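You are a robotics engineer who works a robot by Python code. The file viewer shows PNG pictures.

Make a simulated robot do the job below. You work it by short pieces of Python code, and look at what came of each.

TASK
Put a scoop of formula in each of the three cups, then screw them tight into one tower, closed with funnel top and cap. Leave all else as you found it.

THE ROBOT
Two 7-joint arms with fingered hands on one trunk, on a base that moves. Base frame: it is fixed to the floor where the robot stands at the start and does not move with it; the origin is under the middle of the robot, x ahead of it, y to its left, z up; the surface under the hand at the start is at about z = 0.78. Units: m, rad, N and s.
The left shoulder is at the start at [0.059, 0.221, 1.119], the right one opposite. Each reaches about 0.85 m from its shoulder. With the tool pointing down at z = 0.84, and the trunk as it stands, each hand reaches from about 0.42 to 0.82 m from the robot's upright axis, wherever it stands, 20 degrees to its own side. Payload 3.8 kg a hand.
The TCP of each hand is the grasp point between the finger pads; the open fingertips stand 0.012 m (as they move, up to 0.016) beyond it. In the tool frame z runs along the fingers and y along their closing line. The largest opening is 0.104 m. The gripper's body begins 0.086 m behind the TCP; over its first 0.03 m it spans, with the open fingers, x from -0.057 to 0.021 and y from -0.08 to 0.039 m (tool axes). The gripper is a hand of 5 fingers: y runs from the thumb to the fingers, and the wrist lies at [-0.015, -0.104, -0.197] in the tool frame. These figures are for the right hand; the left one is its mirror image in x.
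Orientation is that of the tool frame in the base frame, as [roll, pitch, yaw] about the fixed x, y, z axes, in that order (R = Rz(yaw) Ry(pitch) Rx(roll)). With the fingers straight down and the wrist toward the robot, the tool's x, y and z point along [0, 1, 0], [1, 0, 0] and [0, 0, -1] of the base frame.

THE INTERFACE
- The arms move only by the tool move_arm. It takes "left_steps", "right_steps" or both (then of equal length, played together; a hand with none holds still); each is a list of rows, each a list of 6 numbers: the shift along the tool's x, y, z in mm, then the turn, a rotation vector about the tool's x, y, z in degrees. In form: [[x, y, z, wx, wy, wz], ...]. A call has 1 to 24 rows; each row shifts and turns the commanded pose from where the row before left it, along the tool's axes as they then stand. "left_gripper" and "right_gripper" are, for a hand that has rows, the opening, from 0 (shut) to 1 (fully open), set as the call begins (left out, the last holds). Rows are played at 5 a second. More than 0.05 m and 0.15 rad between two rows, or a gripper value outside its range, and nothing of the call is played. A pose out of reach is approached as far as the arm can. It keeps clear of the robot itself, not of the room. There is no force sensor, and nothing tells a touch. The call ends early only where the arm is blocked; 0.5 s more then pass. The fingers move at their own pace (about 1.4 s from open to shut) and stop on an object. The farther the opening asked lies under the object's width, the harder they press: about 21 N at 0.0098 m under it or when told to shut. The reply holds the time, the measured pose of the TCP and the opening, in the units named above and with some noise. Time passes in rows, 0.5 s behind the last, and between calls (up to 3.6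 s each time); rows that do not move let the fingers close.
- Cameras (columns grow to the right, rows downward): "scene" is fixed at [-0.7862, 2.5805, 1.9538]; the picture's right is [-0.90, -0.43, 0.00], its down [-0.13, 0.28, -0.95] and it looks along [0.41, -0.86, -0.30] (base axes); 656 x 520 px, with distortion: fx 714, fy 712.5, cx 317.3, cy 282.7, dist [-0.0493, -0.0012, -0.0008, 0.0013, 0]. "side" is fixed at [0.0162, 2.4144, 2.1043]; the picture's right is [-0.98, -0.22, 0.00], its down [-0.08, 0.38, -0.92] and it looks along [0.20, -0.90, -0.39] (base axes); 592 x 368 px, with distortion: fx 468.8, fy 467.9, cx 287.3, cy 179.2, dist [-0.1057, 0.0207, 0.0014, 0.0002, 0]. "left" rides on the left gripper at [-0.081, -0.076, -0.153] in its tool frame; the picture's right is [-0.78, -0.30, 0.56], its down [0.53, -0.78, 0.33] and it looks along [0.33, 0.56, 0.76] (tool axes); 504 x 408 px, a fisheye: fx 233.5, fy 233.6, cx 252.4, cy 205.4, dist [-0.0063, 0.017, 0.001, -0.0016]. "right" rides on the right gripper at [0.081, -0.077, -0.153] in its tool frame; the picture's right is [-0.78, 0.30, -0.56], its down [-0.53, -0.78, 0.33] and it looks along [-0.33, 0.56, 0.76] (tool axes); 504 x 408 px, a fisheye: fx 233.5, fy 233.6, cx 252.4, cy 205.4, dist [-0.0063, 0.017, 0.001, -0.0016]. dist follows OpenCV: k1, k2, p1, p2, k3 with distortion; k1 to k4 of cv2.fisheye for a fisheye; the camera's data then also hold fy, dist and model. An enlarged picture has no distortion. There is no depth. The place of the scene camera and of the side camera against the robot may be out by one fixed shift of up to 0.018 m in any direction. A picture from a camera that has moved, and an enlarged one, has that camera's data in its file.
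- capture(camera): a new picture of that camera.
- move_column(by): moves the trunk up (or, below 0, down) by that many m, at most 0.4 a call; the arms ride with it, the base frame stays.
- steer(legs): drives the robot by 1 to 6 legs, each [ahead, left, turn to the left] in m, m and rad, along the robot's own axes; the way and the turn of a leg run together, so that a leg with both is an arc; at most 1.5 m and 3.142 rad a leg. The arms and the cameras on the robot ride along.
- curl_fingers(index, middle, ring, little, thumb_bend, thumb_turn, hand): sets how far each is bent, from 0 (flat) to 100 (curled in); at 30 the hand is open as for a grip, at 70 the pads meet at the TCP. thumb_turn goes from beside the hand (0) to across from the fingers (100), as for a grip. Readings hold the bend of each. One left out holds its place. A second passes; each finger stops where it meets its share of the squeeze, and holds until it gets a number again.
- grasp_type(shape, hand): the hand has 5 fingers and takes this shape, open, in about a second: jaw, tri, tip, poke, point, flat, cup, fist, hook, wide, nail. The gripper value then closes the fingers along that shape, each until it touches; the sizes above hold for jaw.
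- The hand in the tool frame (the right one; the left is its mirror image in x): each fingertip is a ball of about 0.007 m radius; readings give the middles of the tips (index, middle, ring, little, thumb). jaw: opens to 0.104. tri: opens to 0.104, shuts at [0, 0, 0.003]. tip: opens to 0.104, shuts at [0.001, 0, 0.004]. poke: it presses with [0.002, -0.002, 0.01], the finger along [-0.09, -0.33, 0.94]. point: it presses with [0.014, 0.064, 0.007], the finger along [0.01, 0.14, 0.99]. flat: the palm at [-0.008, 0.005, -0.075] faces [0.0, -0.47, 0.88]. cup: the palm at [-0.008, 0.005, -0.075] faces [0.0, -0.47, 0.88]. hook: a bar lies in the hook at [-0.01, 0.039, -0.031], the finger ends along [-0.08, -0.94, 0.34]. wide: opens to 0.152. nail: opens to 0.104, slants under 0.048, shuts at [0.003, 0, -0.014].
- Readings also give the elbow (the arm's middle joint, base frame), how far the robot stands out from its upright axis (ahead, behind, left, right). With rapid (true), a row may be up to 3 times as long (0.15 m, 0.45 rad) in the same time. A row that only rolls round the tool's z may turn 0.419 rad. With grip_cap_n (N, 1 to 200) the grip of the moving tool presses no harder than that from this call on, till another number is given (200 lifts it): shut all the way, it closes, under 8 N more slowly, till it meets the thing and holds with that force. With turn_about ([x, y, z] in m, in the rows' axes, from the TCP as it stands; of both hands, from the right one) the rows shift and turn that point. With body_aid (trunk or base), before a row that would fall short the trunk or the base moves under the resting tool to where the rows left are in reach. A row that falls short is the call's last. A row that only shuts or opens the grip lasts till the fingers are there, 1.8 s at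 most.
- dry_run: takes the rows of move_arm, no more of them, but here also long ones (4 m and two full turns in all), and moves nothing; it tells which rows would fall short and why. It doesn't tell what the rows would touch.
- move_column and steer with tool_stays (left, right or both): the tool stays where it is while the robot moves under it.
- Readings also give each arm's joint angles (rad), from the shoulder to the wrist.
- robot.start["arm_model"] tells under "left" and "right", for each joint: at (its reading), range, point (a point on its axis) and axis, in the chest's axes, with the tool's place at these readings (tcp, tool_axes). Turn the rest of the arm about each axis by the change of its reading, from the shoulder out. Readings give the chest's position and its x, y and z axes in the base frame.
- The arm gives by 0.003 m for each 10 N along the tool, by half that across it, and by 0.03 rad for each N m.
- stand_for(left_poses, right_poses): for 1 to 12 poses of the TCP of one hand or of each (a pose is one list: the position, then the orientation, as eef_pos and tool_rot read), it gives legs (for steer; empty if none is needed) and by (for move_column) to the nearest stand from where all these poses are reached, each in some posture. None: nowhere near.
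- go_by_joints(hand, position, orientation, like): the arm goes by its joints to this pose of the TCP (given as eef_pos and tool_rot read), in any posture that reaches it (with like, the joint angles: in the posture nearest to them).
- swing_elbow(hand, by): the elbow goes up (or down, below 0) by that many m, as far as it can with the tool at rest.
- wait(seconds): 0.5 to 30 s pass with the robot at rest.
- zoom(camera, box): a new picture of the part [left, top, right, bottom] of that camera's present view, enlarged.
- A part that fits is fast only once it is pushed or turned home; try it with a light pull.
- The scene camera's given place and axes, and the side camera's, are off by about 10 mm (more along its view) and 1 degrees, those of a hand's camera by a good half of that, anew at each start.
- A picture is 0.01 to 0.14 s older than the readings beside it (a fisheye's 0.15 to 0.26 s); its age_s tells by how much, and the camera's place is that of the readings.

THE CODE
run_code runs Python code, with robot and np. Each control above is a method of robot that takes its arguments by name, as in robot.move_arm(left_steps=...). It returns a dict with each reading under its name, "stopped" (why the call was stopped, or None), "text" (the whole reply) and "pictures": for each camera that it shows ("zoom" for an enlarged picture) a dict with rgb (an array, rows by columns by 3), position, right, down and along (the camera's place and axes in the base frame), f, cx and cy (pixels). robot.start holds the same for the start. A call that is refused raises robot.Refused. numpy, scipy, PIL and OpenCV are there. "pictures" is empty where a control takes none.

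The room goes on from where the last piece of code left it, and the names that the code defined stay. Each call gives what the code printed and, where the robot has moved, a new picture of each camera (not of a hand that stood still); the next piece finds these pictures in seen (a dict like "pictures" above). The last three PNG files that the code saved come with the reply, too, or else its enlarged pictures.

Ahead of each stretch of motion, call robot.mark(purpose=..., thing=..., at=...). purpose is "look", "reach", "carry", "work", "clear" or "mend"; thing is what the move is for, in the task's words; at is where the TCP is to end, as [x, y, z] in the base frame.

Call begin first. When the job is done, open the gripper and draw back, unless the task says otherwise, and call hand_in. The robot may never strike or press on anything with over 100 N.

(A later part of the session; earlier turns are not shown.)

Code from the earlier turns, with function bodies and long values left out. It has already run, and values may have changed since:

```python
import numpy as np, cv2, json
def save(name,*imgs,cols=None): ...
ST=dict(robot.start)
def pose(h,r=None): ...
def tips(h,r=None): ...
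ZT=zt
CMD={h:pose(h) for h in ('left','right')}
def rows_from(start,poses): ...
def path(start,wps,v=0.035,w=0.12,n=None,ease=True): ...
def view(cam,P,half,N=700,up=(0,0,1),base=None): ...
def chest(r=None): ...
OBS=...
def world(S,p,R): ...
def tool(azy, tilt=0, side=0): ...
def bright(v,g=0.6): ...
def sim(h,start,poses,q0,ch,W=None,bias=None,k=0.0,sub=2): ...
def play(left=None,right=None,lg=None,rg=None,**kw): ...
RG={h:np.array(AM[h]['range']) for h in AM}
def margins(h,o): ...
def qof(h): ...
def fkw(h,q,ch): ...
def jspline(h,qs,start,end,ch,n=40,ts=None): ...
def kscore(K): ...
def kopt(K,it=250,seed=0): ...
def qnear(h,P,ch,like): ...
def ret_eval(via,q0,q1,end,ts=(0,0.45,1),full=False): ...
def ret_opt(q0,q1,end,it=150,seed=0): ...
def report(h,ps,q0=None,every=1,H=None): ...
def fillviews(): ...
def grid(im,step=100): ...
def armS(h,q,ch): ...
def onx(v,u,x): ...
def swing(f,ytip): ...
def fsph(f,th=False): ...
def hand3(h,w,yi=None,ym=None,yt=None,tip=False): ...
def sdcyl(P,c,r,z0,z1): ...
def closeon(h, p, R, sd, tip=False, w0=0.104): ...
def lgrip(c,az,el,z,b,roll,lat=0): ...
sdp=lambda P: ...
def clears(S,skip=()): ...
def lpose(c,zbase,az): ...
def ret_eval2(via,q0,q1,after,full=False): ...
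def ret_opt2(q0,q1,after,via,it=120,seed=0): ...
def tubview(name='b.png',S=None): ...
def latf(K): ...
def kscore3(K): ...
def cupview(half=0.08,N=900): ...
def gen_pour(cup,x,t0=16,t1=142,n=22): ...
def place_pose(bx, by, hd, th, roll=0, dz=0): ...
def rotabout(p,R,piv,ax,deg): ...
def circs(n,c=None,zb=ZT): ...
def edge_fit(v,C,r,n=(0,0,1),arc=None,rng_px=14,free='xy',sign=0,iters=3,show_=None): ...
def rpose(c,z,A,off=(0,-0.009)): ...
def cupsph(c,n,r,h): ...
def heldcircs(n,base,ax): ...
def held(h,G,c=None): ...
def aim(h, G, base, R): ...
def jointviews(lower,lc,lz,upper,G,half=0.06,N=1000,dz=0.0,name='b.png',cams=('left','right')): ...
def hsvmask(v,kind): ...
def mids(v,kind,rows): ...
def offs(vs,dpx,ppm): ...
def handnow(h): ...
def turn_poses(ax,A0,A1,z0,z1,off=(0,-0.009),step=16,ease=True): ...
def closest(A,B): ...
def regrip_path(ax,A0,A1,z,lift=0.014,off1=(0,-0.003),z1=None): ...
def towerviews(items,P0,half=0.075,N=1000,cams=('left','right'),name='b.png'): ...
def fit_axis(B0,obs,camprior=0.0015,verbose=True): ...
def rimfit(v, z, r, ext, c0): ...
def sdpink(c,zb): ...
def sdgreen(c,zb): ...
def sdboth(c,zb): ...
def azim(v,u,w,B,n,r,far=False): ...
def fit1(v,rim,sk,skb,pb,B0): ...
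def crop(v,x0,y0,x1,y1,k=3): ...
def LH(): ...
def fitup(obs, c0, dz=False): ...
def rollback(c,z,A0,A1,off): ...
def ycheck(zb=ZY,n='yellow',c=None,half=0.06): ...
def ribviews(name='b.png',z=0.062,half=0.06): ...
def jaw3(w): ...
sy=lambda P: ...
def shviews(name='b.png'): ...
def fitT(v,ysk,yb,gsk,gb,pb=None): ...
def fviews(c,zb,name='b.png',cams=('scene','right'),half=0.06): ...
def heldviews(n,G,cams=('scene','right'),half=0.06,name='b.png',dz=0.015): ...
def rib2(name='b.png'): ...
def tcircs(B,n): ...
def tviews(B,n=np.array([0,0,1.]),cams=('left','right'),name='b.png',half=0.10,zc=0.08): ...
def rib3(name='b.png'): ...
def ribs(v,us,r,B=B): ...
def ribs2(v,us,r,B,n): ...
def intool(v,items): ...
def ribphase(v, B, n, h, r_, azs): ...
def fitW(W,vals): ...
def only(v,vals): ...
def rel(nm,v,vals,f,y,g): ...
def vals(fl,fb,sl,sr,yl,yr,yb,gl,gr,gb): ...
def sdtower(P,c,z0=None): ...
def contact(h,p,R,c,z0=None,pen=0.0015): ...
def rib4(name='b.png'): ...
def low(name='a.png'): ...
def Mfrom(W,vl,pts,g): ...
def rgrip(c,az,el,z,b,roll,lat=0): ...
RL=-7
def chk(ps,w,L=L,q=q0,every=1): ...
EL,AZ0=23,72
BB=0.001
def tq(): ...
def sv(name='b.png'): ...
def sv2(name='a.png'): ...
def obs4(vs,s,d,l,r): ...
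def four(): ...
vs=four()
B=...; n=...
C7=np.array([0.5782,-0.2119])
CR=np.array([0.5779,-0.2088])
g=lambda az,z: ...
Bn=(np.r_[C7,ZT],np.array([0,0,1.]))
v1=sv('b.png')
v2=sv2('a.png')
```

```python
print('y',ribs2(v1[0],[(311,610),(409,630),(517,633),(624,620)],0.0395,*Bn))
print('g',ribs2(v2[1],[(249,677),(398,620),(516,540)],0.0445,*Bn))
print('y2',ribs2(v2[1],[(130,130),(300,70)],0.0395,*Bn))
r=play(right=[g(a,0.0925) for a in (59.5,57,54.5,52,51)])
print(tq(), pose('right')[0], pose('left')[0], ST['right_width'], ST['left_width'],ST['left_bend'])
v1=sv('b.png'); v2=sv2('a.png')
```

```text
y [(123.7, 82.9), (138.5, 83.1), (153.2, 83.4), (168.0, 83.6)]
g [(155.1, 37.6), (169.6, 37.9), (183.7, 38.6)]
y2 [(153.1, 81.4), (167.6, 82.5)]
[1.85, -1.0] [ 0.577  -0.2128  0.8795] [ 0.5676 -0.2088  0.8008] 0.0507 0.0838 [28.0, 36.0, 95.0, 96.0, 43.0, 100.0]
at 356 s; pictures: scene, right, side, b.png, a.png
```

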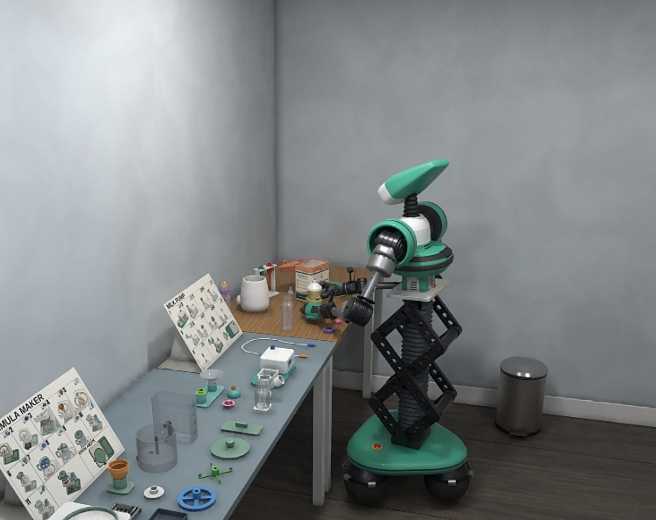

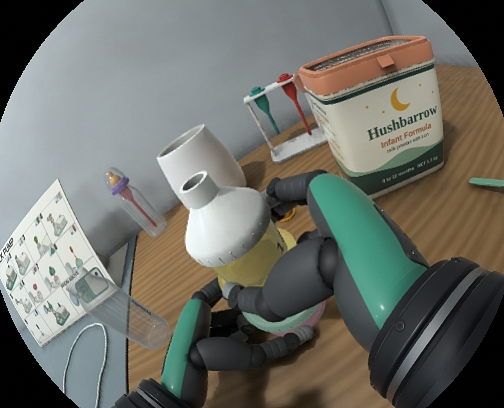

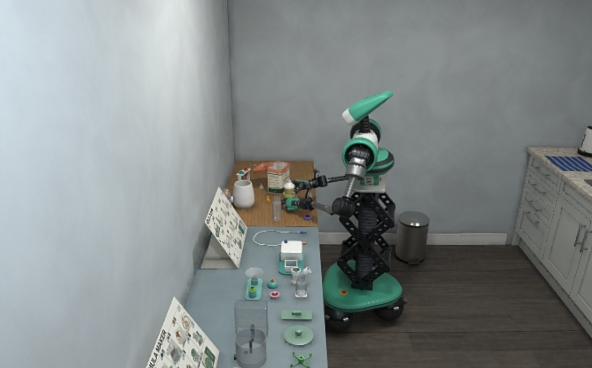

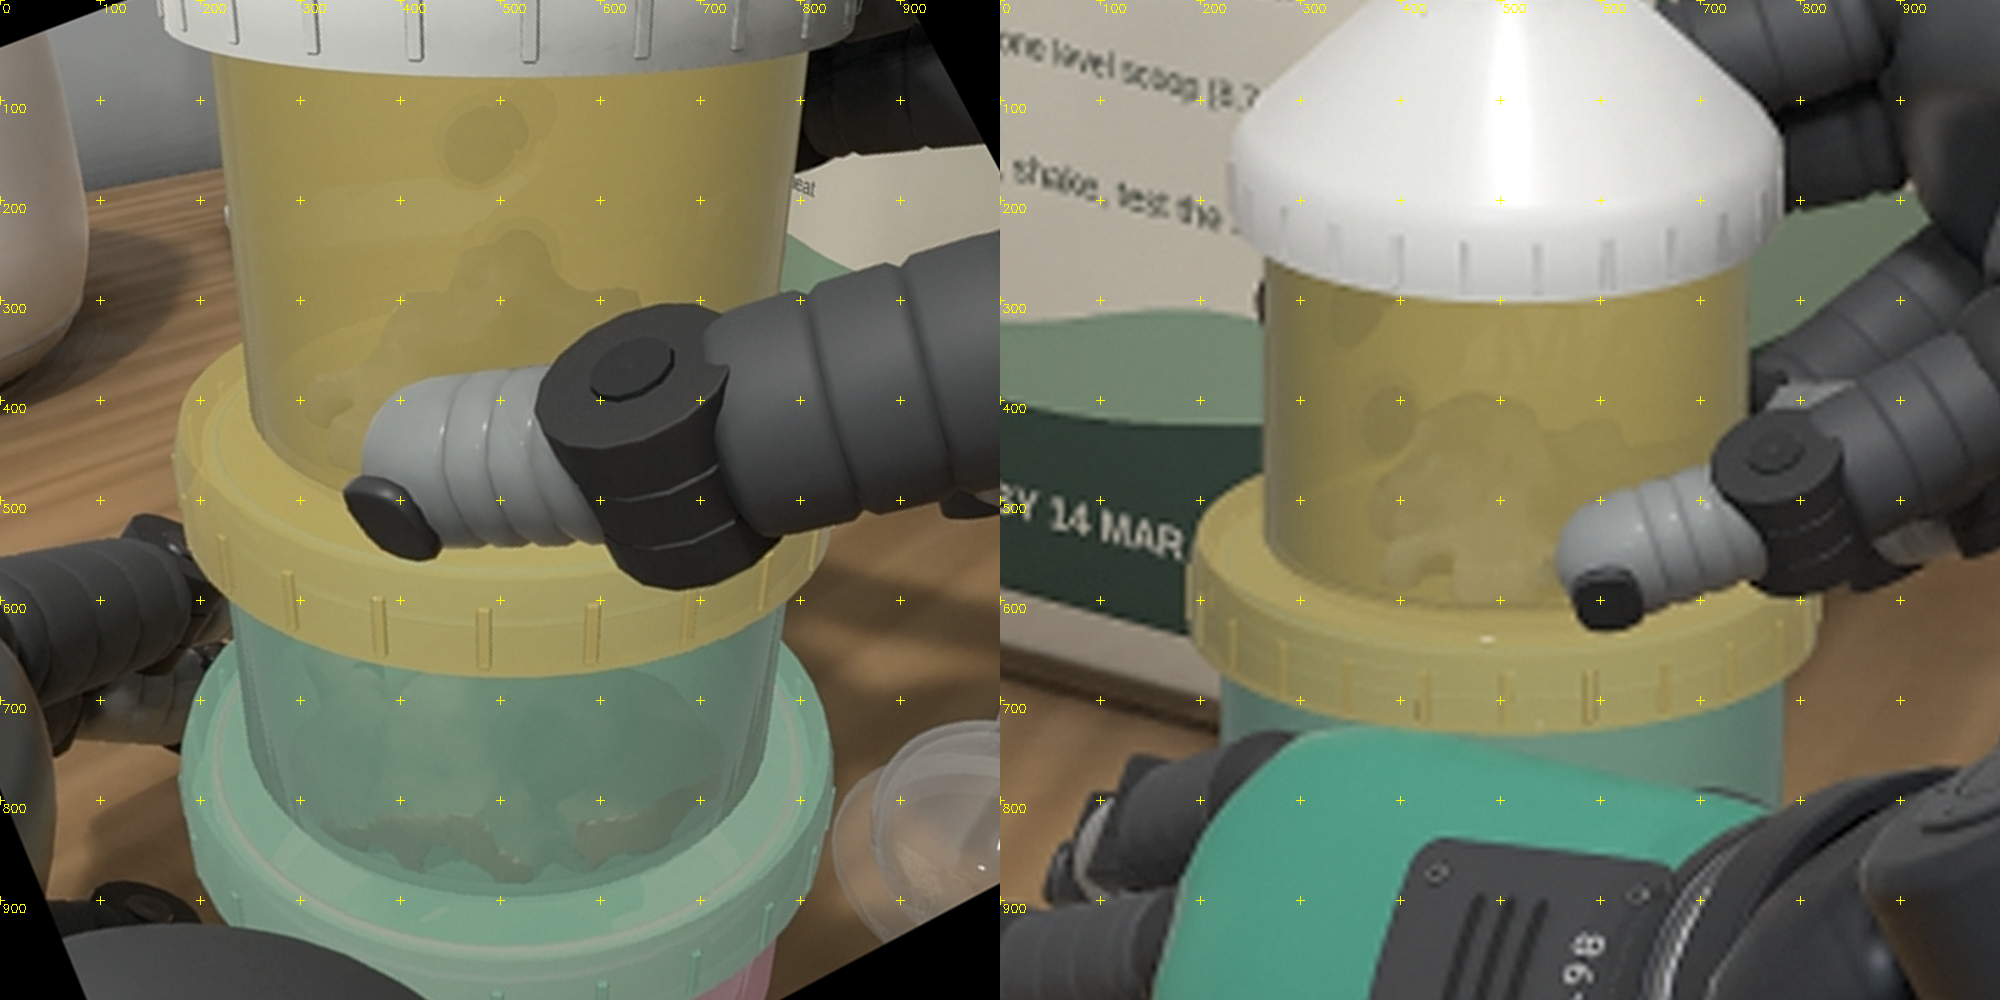

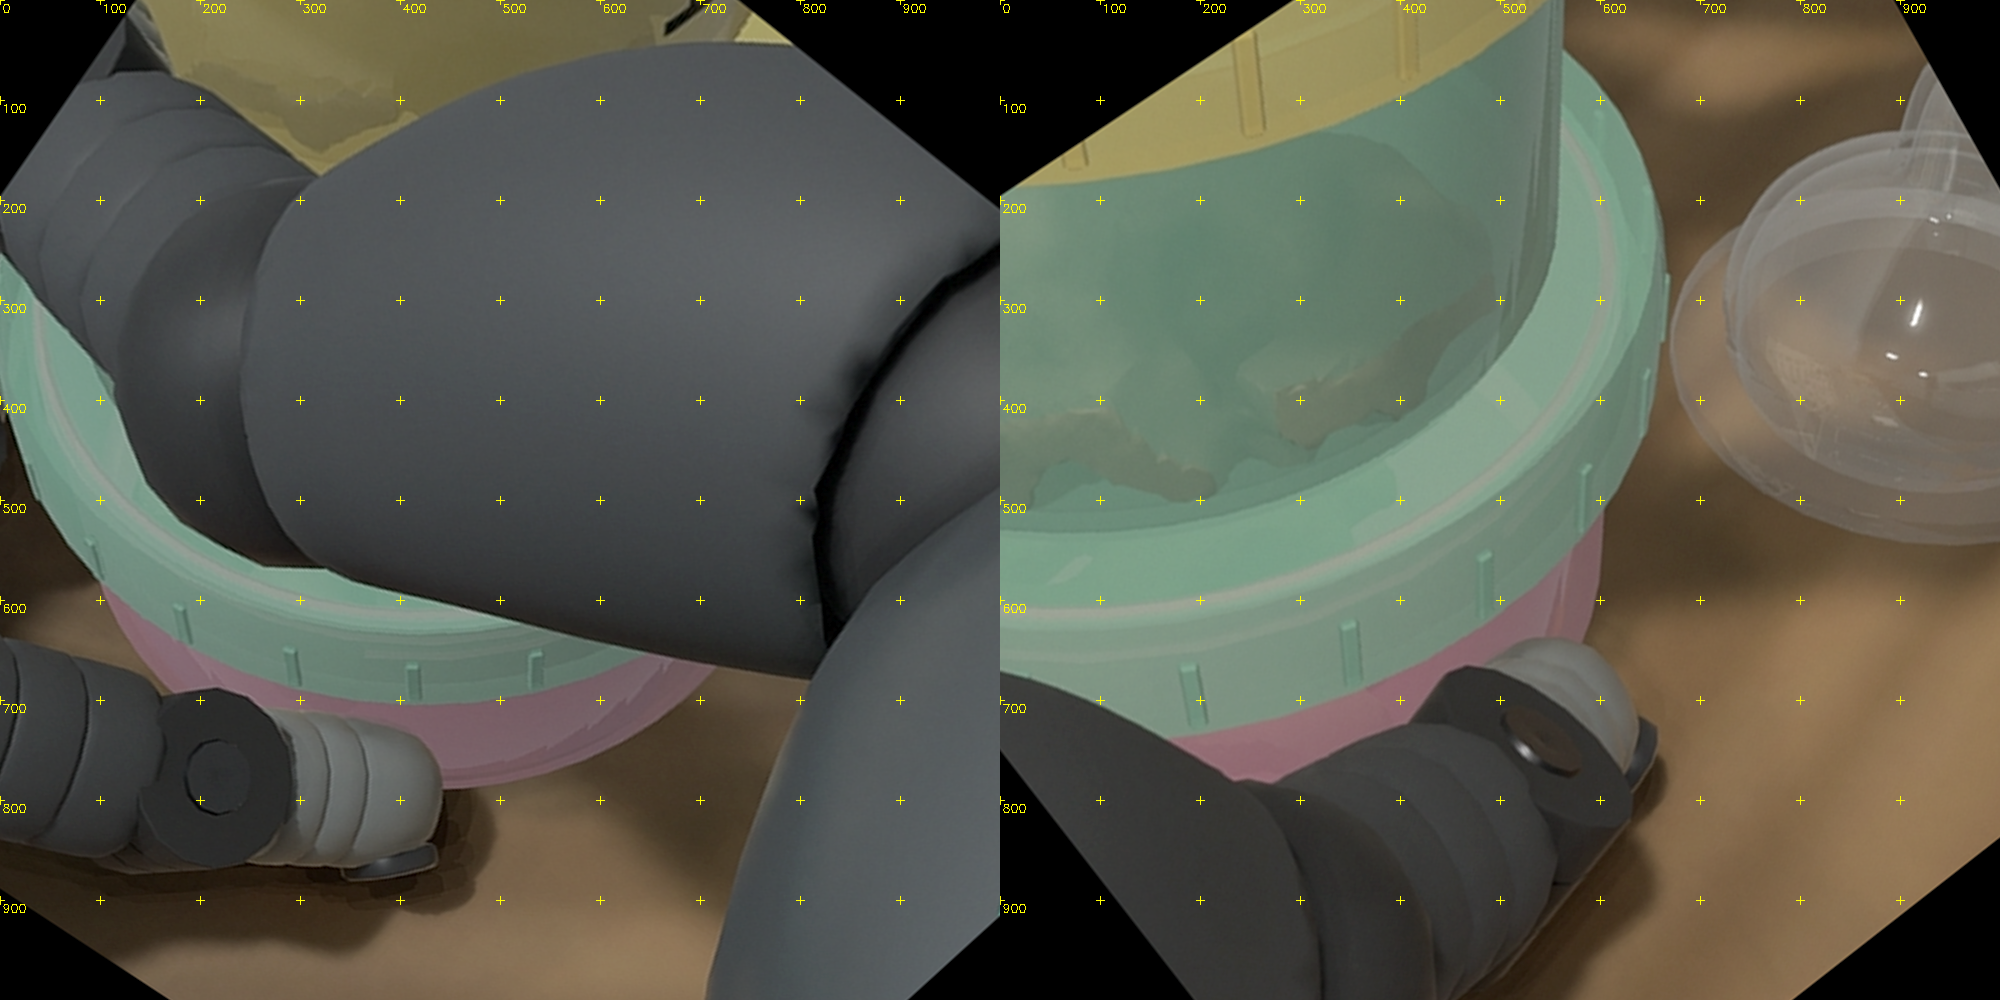

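```python
print('y',ribs2(v1[0],[(290,600),(379,627),(485,638),(592,633)],0.0395,*Bn))
print('g',ribs2(v2[1],[(194,694),(352,653),(485,585),(586,500)],0.0445,*Bn))
print('y2',ribs2(v2[1],[(249,83),(408,45)],0.0395,*Bn))
r=play(right=[g(a,0.092) for a in (49.5,47.5,45,43,42)])
print(tq(), pose('right')[0], pose('left')[0], ST['right_width'], ST['left_width'],ST['left_bend'])
v1=sv('b.png'); v2=sv2('a.png')
```

```text
y [(119.7, 83.0), (133.9, 82.6), (148.6, 82.5), (163.2, 82.4)]
g [(150.0, 36.9), (164.7, 36.4), (179.6, 36.0), (195.2, 35.1)]
y2 [(162.9, 82.4), (177.9, 81.0)]
[2.11, -1.2] [ 0.5768 -0.2131  0.8798] [ 0.5681 -0.2097  0.8019] 0.0512 0.0833 [28.0, 35.0, 95.0, 96.0, 43.0, 100.0]
at 358 s; pictures: scene, right, side, b.png, a.png
```

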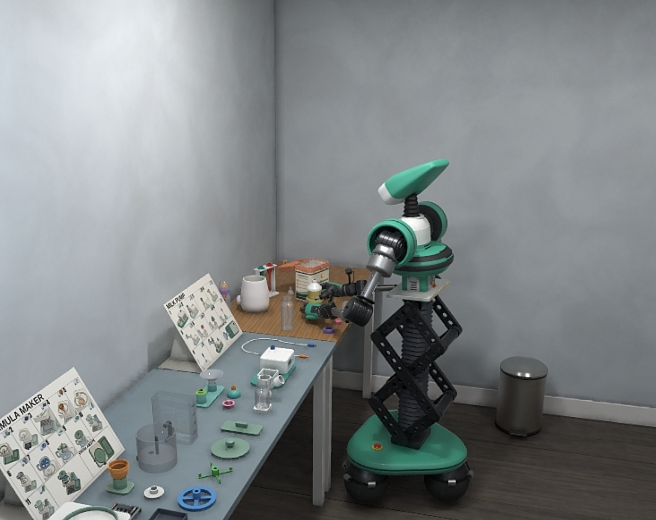

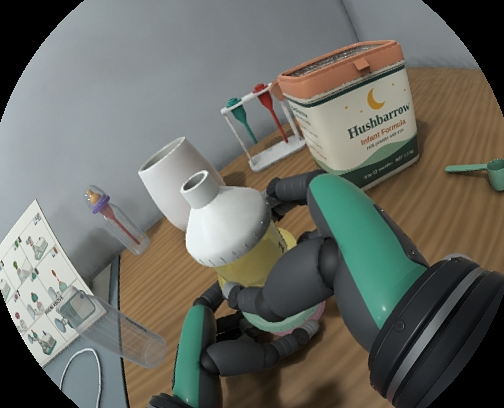

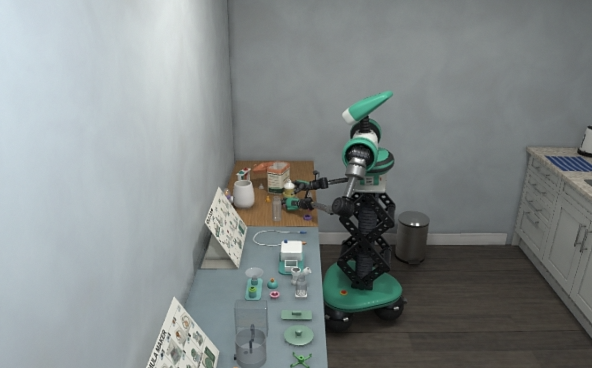

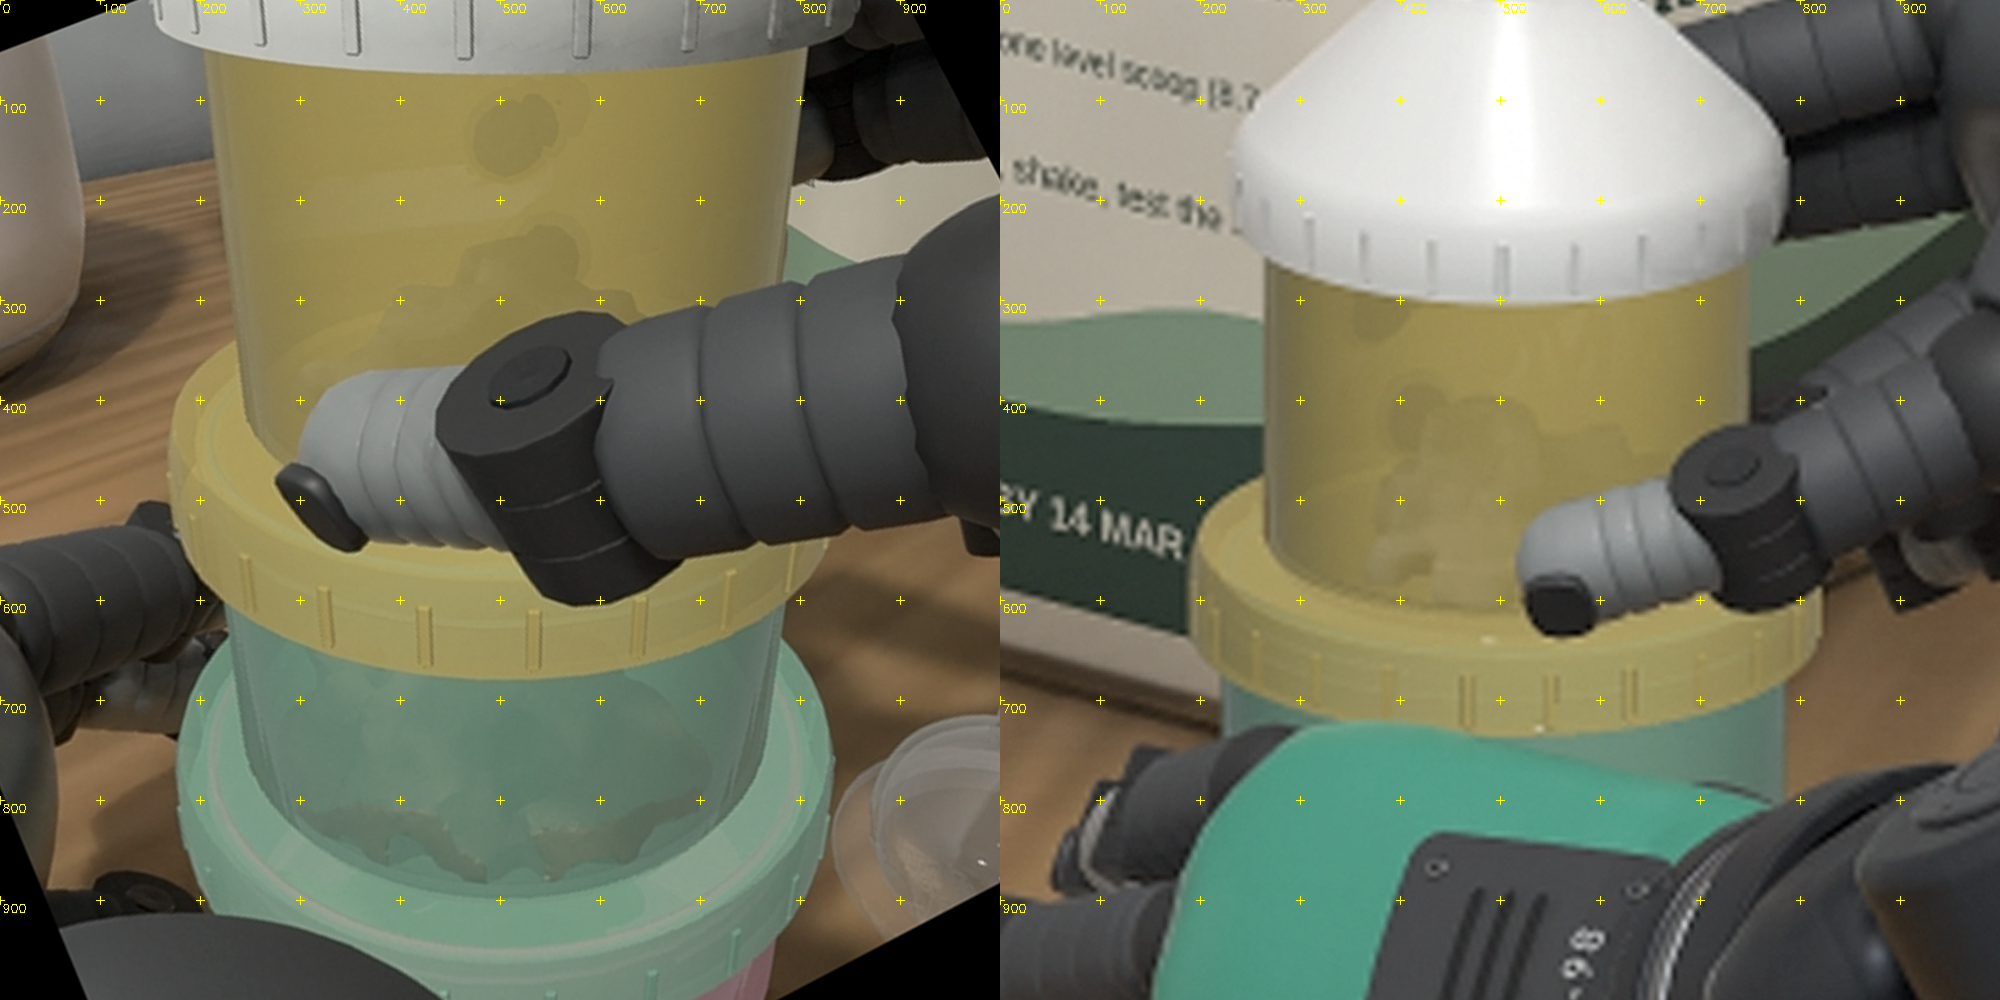

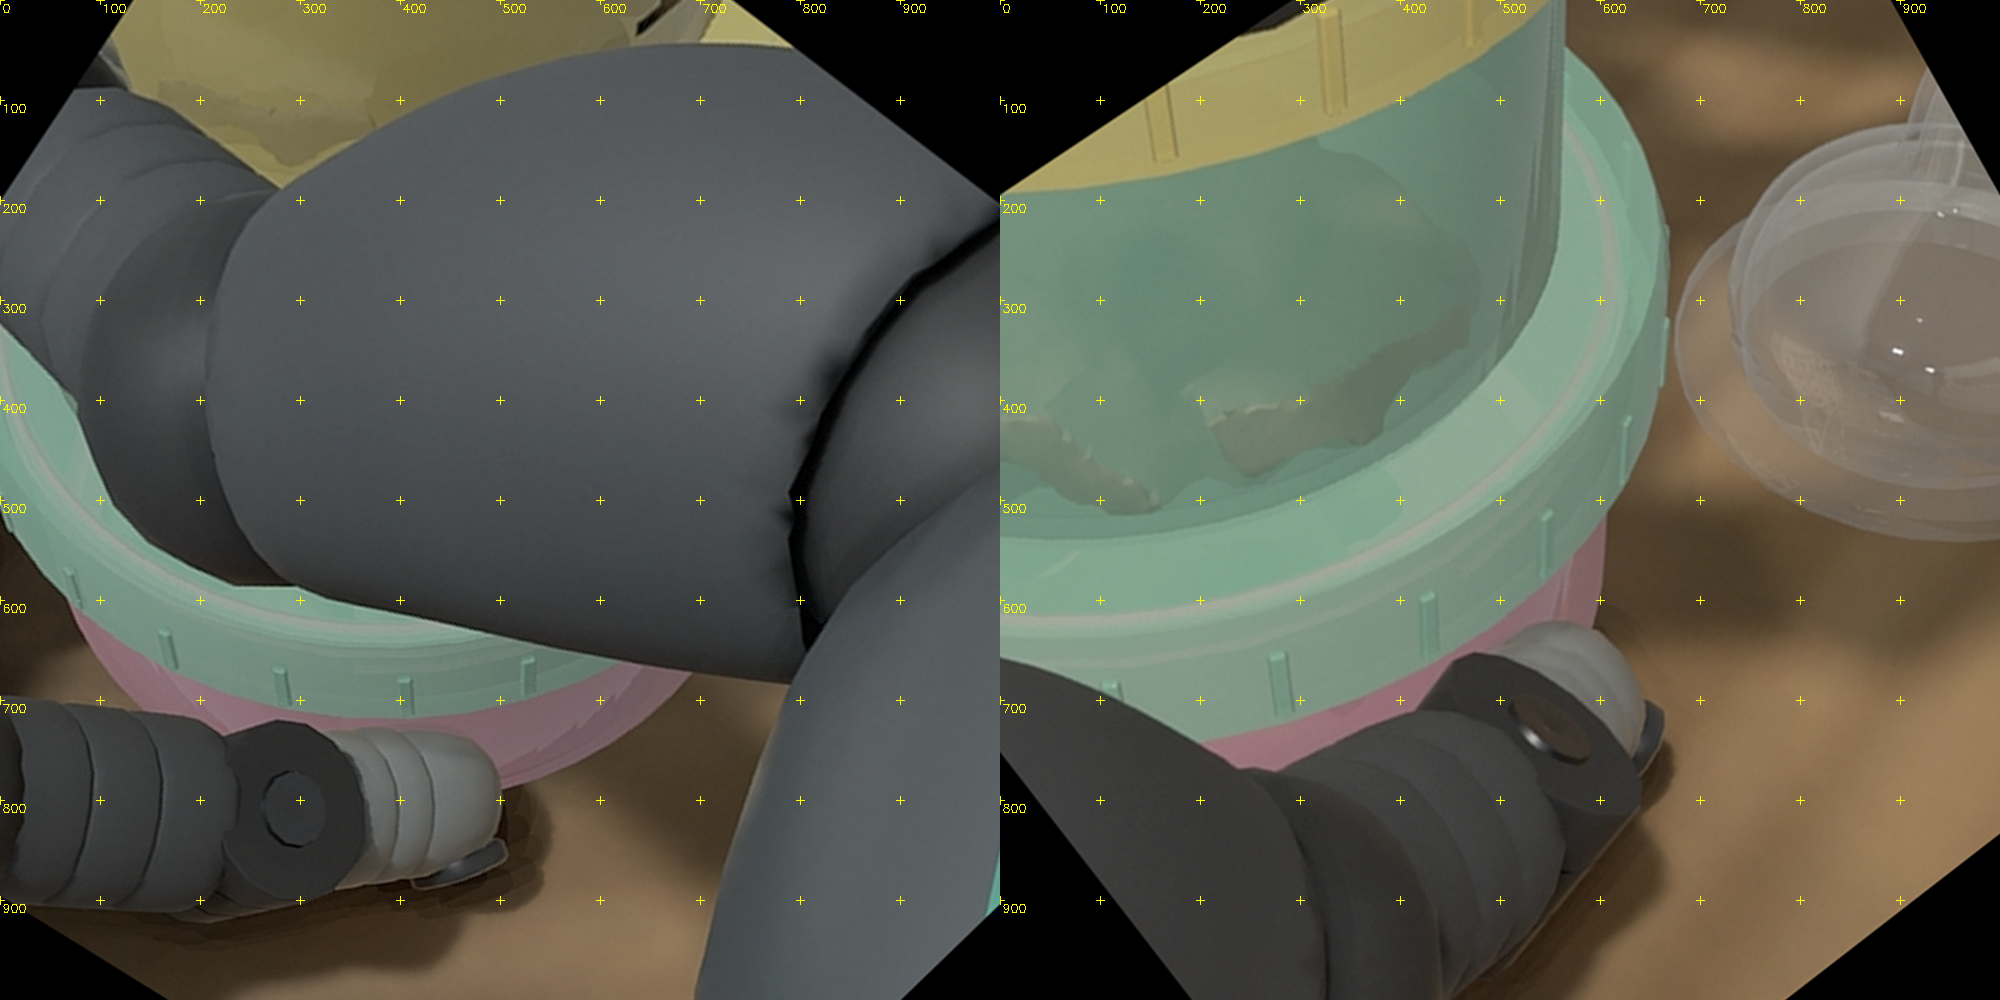

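```python
print('y',ribs2(v1[0],[(326,617),(425,637),(534,640),(640,626)],0.0395,*Bn))
print('g',ribs2(v2[1],[(282,682),(429,625),(548,545),(626,450)],0.0445,*Bn))
print('y2',ribs2(v2[1],[(162,122),(332,62)],0.0395,*Bn))
v=view('left',np.r_[C7[0]-0.03,C7[1]+0.015,ZT+0.02],0.04,N=1000); w=view('side',np.r_[C7,ZT+0.02],0.06,N=1000)
save('a.png',grid(bright(v,0.8)['rgb'].copy()),grid(bright(w,0.8)['rgb'].copy()))
print(tips('left'),tips('right'))
```

```text
y [(125.8, 82.7), (140.5, 82.5), (155.3, 82.5), (170.4, 82.6)]
g [(158.0, 36.0), (172.9, 35.5), (188.6, 34.7), (204.8, 33.7)]
y2 [(155.6, 81.6), (170.4, 82.4)]
[[ 0.6282 -0.2056  0.8197]
 [ 0.6194 -0.1979  0.7978]
 [ 0.5486 -0.1526  0.8105]
 [ 0.5455 -0.1414  0.8051]
 [ 0.5345 -0.2202  0.7927]] [[ 0.6075 -0.2306  0.8915]
 [ 0.6034 -0.2361  0.876 ]
 [ 0.5254 -0.262   0.8818]
 [ 0.5192 -0.2678  0.8722]
 [ 0.5552 -0.1873  0.8773]]
at 358 s; pictures: a.png
```

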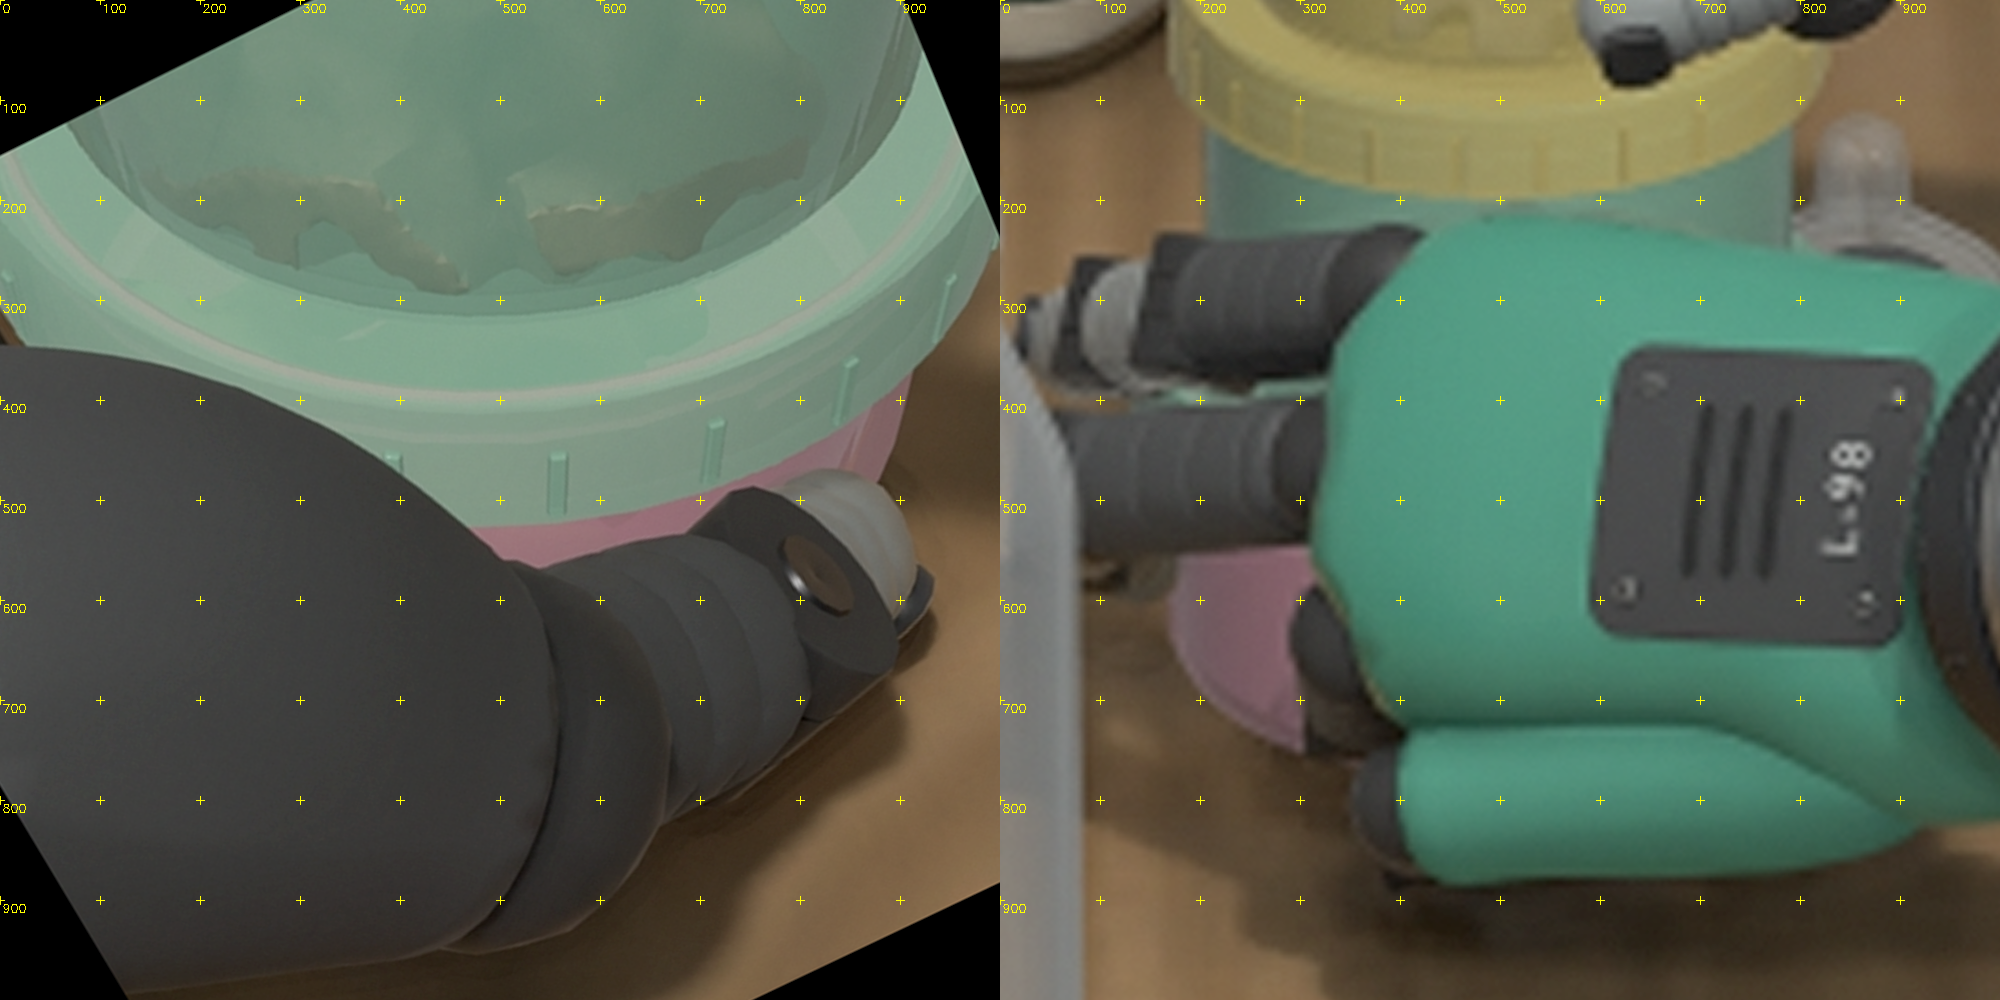

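```python
print(robot.dry_run(right_steps=rows_from(CMD['right'],[g(42,0.0895),g(37,0.0895),g(33,0.0895)]))['text'][:400])
print(closest(world(hand3('right',0.051),*g(33,0.0995)),LH()))
r=play(right=[g(42,0.0905),g(41.5,0.0895)]+[g(a,0.0895) for a in (40,38,36,34,33)])
print(tq(), pose('right')[0], pose('left')[0], ST['right_width'], ST['left_width'],ST['left_bend'])
v1=sv('b.png'); v2=sv2('a.png')
```

```text
every row is in reach
right fingertips at the last pose, as now bent (base frame): [[0.605, -0.236, 0.88], [0.6, -0.242, 0.864], [0.519, -0.251, 0.871], [0.511, -0.256, 0.862], [0.563, -0.184, 0.866]]
(22, 69, 70)
[1.59, -0.62] [ 0.5766 -0.2127  0.8783] [ 0.5675 -0.2067  0.8013] 0.0514 0.0817 [29.0, 37.0, 95.0, 96.0, 56.0, 100.0]
at 360 s; pictures: scene, right, left, side, b.png, a.png
```

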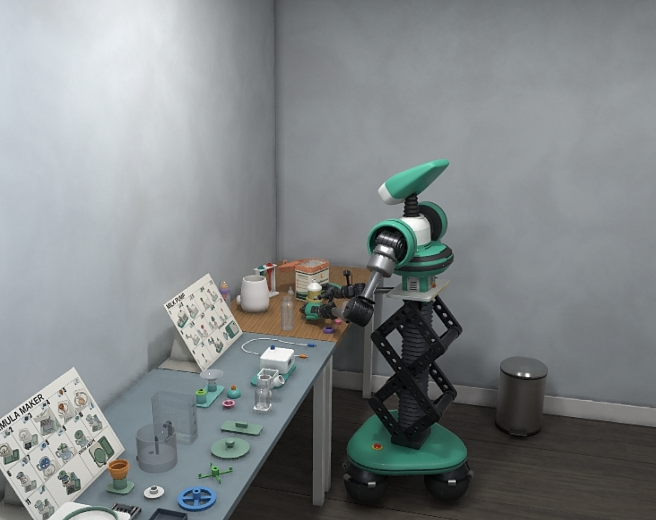

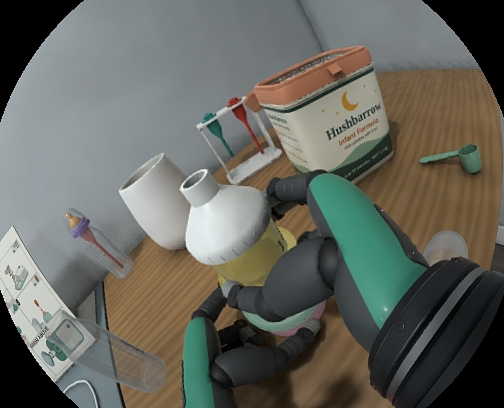

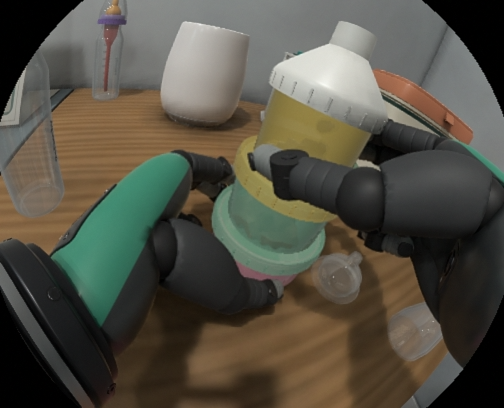

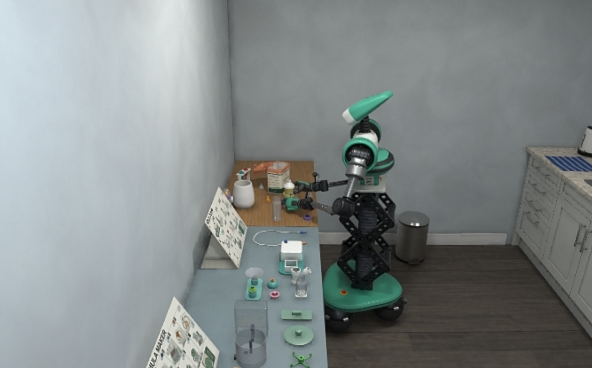

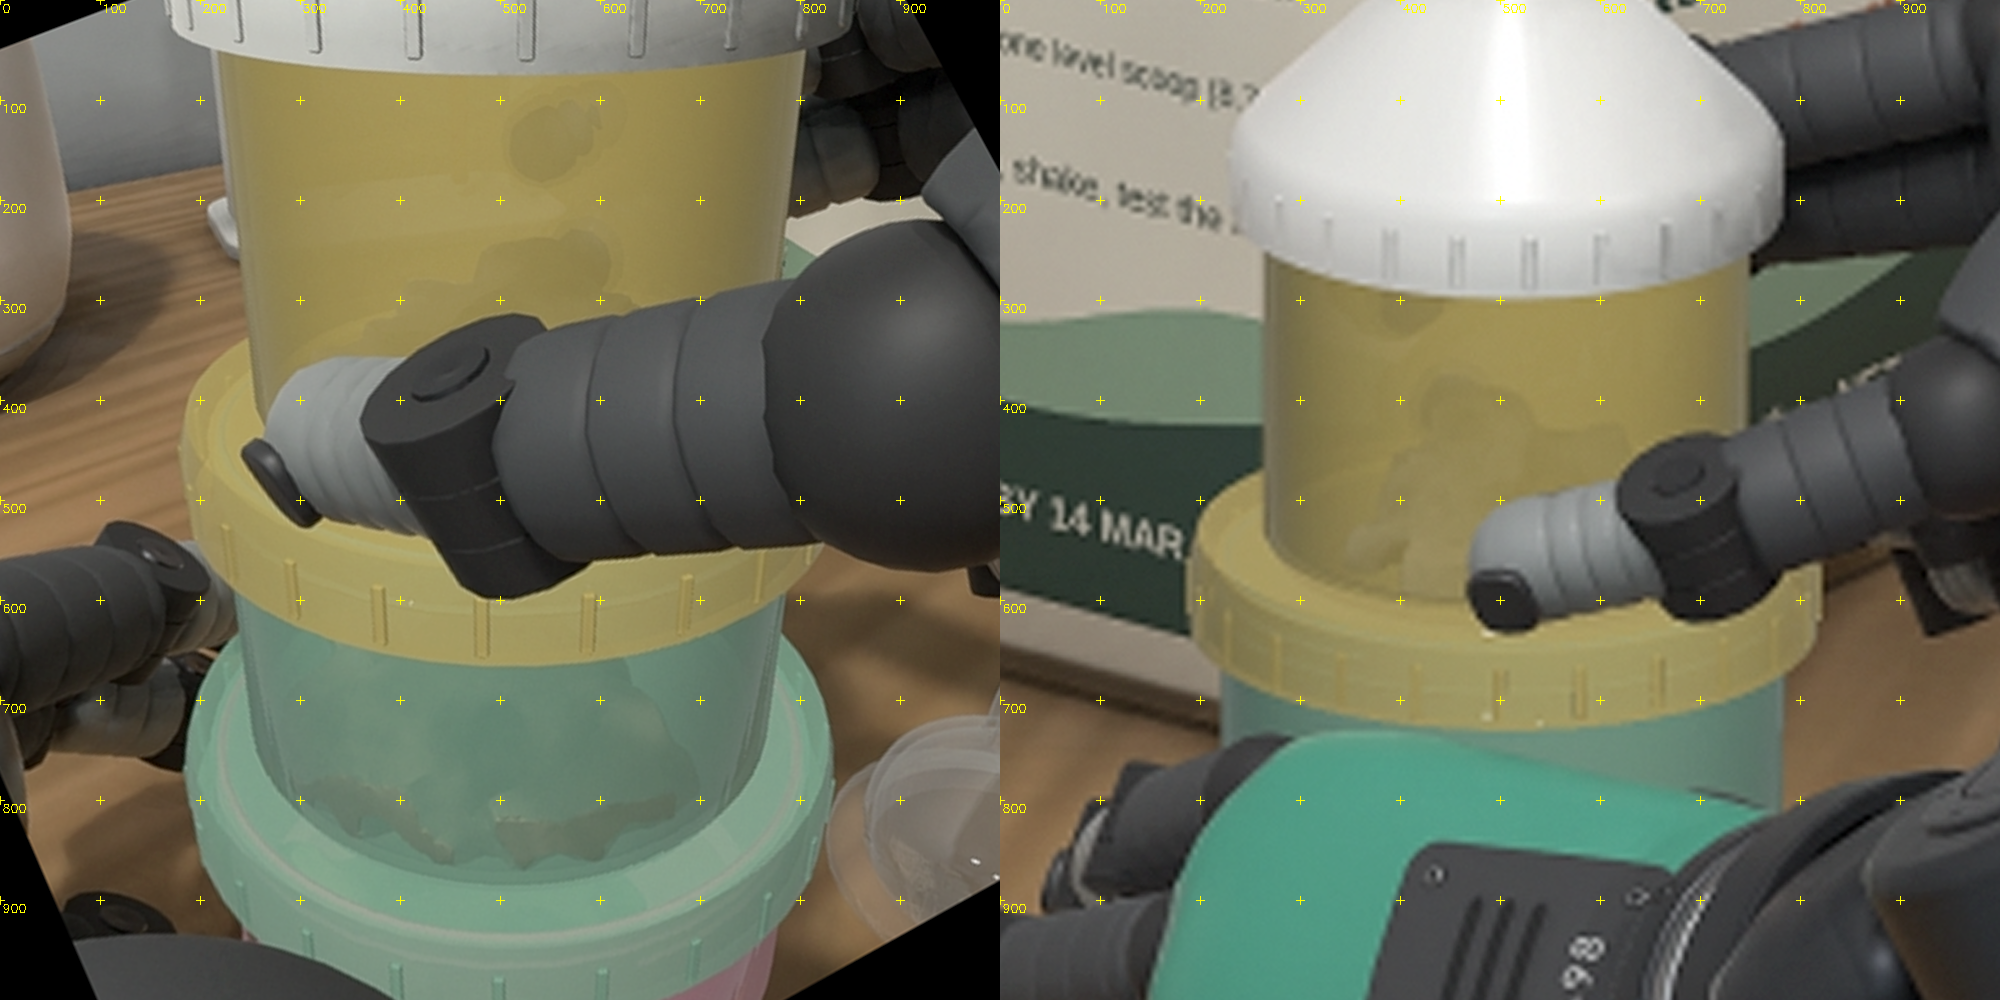

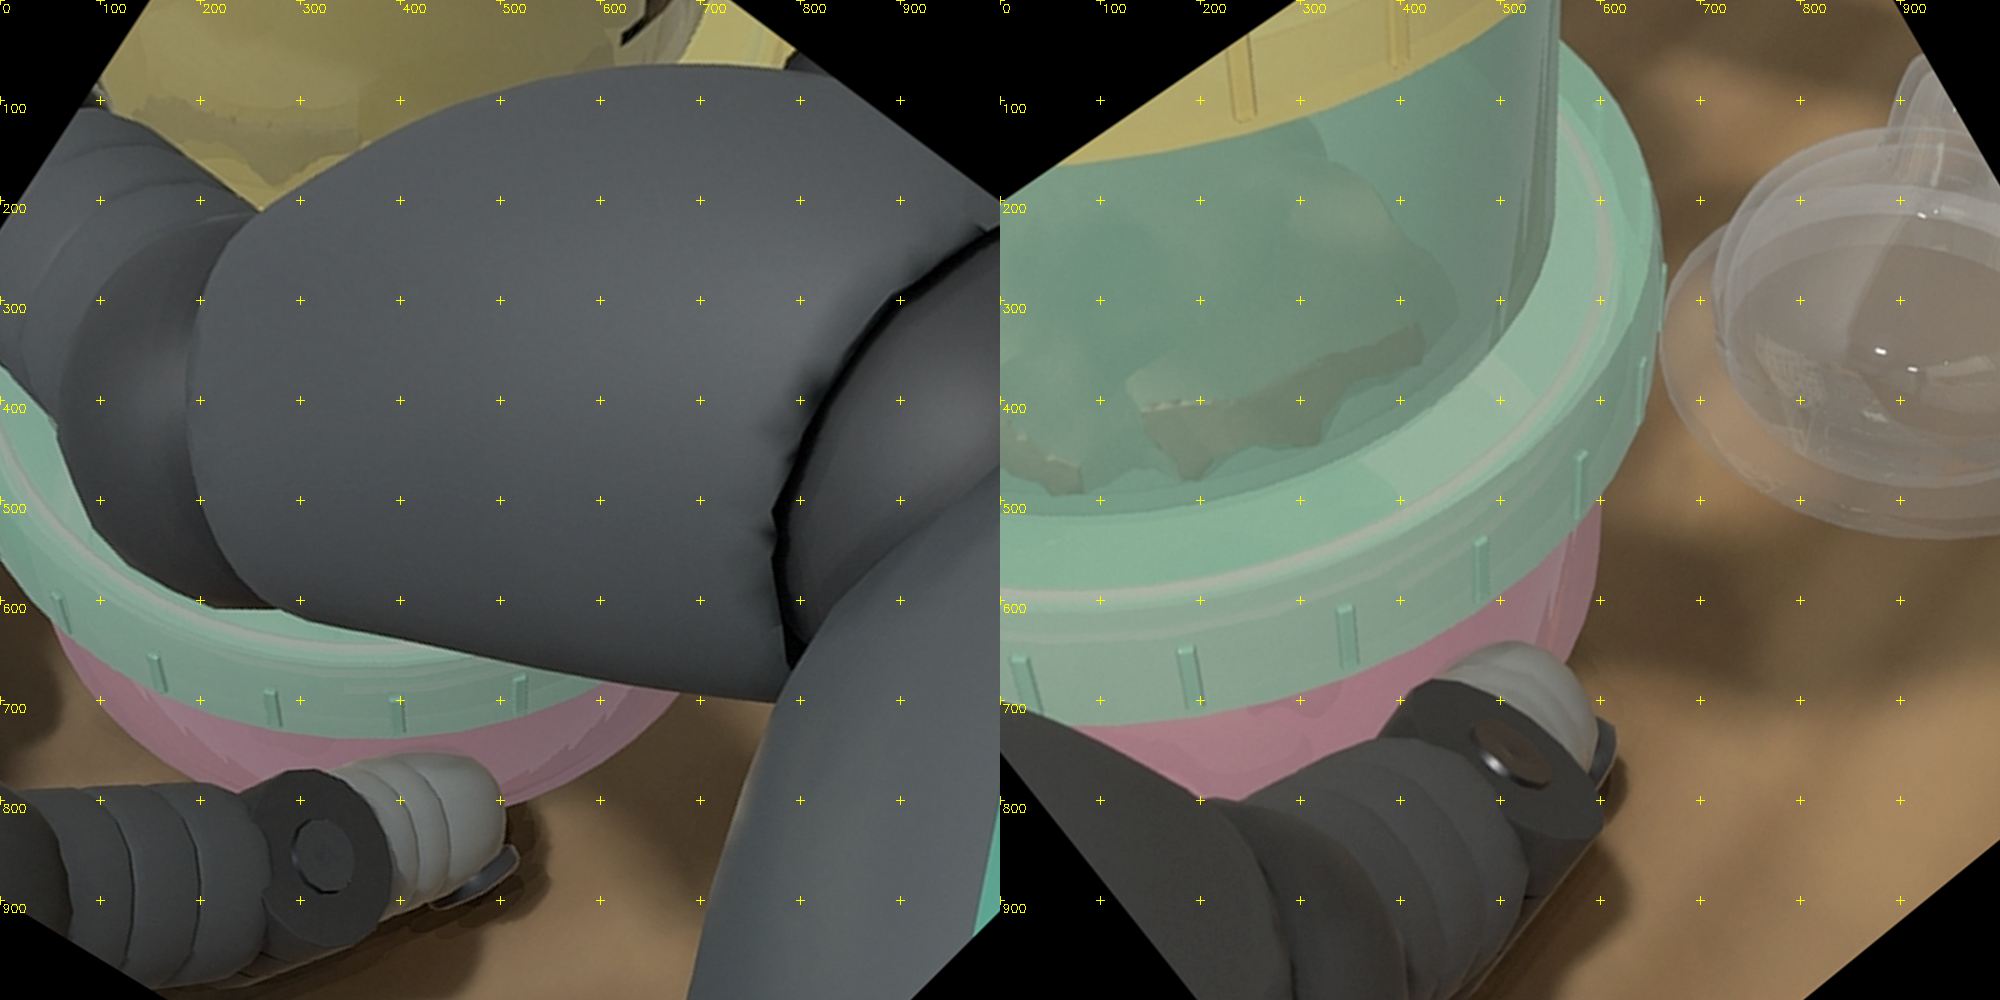

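```python
print('y',ribs2(v1[0],[(292,590),(380,616),(482,628),(588,623)],0.0395,*Bn))
print('g',ribs2(v2[1],[(190,677),(348,636),(482,570),(582,485)],0.0445,*Bn))
print(list(OBS))
CAP=np.array([0.4378,-0.1709])
ch=chest(); ql=qof('left'); qr=qof('right'); print(ch[0],ql.round(2),qr.round(2))
pL,RLf=CMD['left']; dL=np.array([np.cos(np.radians(108)),np.sin(np.radians(108)),0])
for A in (-40,-25,-10,5,20):
    R=tool(A)
    ps=path(CMD['left'],[(pL+0.055*dL+[0,0,0.012],RLf),(np.r_[CAP,0.88],R),(np.r_[CAP,0.797],R),(np.r_[CAP+[0.02,0],0.98],R),(np.r_[C7,0.99],R),(np.r_[C7,0.96],R)],v=0.02,w=0.08)
    o=sim('left',None,ps,ql,ch); m=margins('left',o)
    k=int(np.argmin([p[2]+10*np.linalg.norm(p[:2]-CAP) for p,_ in ps]))
    print(A,'minmargin',m.min().round(2),m.min(0).argmin(),'err',o[:,-1].max().round(4),'cap q',o[k,:7].round(2),'elbow',o[k,7:10].round(2),'end q',o[-1,:7].round(2))
print(RG['left'].round(2))
```

```text
y [(119.4, 84.2), (133.3, 83.8), (147.4, 83.6), (161.9, 83.5)]
g [(149.5, 39.1), (164.1, 38.6), (178.9, 38.0), (194.1, 37.4)]
['table', 'bottle', 'warmer', 'med', 'poster', 'rack', 'tub', 'lid', 'purple', 'teat1', 'teat2', 'teat3', 'pump', 'cap', 'scoop']
[ 0.0956 -0.2096  1.2299] [ 0.23  0.64 -0.92  1.72 -0.6  -0.29  2.3 ] [-0.07  0.15 -0.73  1.83 -1.16 -0.83  2.49]
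-40 minmargin 0.07 3 err 0.0 cap q [ 1.02  0.88 -1.75  2.18  0.28 -0.88  1.04] elbow [0.31 0.21 1.1 ] end q [ 1.4   0.7  -1.53  1.94  0.98 -1.01  0.68]
-25 minmargin 0.05 3 err 0.0 cap q [ 0.83  0.83 -1.6   2.2   0.15 -1.12  1.22] elbow [0.3  0.2  1.07] end q [ 1.2   0.63 -1.32  1.97  0.74 -1.27  0.91]
-10 minmargin 0.06 3 err 0.0 cap q [ 0.71  0.75 -1.5   2.19  0.06 -1.35  1.39] elbow [0.29 0.18 1.04] end q [ 1.06  0.52 -1.19  1.97  0.55 -1.52  1.09]
5 minmargin 0.02 5 err 0.0 cap q [ 0.62  0.64 -1.43  2.15 -0.01 -1.56  1.55] elbow [0.28 0.16 1.02] end q [ 0.96  0.39 -1.11  1.93  0.38 -1.74  1.24]
20 minmargin 0.05 5 err 0.0 cap q [ 0.54  0.53 -1.36  2.08 -0.07 -1.75  1.69] elbow [0.27 0.13 0.99] end q [ 1.67  0.37 -1.81  1.85  0.93 -1.55  1.93]
[[-1.15  2.97]
 [-0.4   2.57]
 [-2.57  2.57]
 [ 0.03  2.51]
 [-2.86  2.86]
 [-2.01  2.01]
 [-3.    3.  ]]
at 360 s; pictures: none, as the robot has not moved
```

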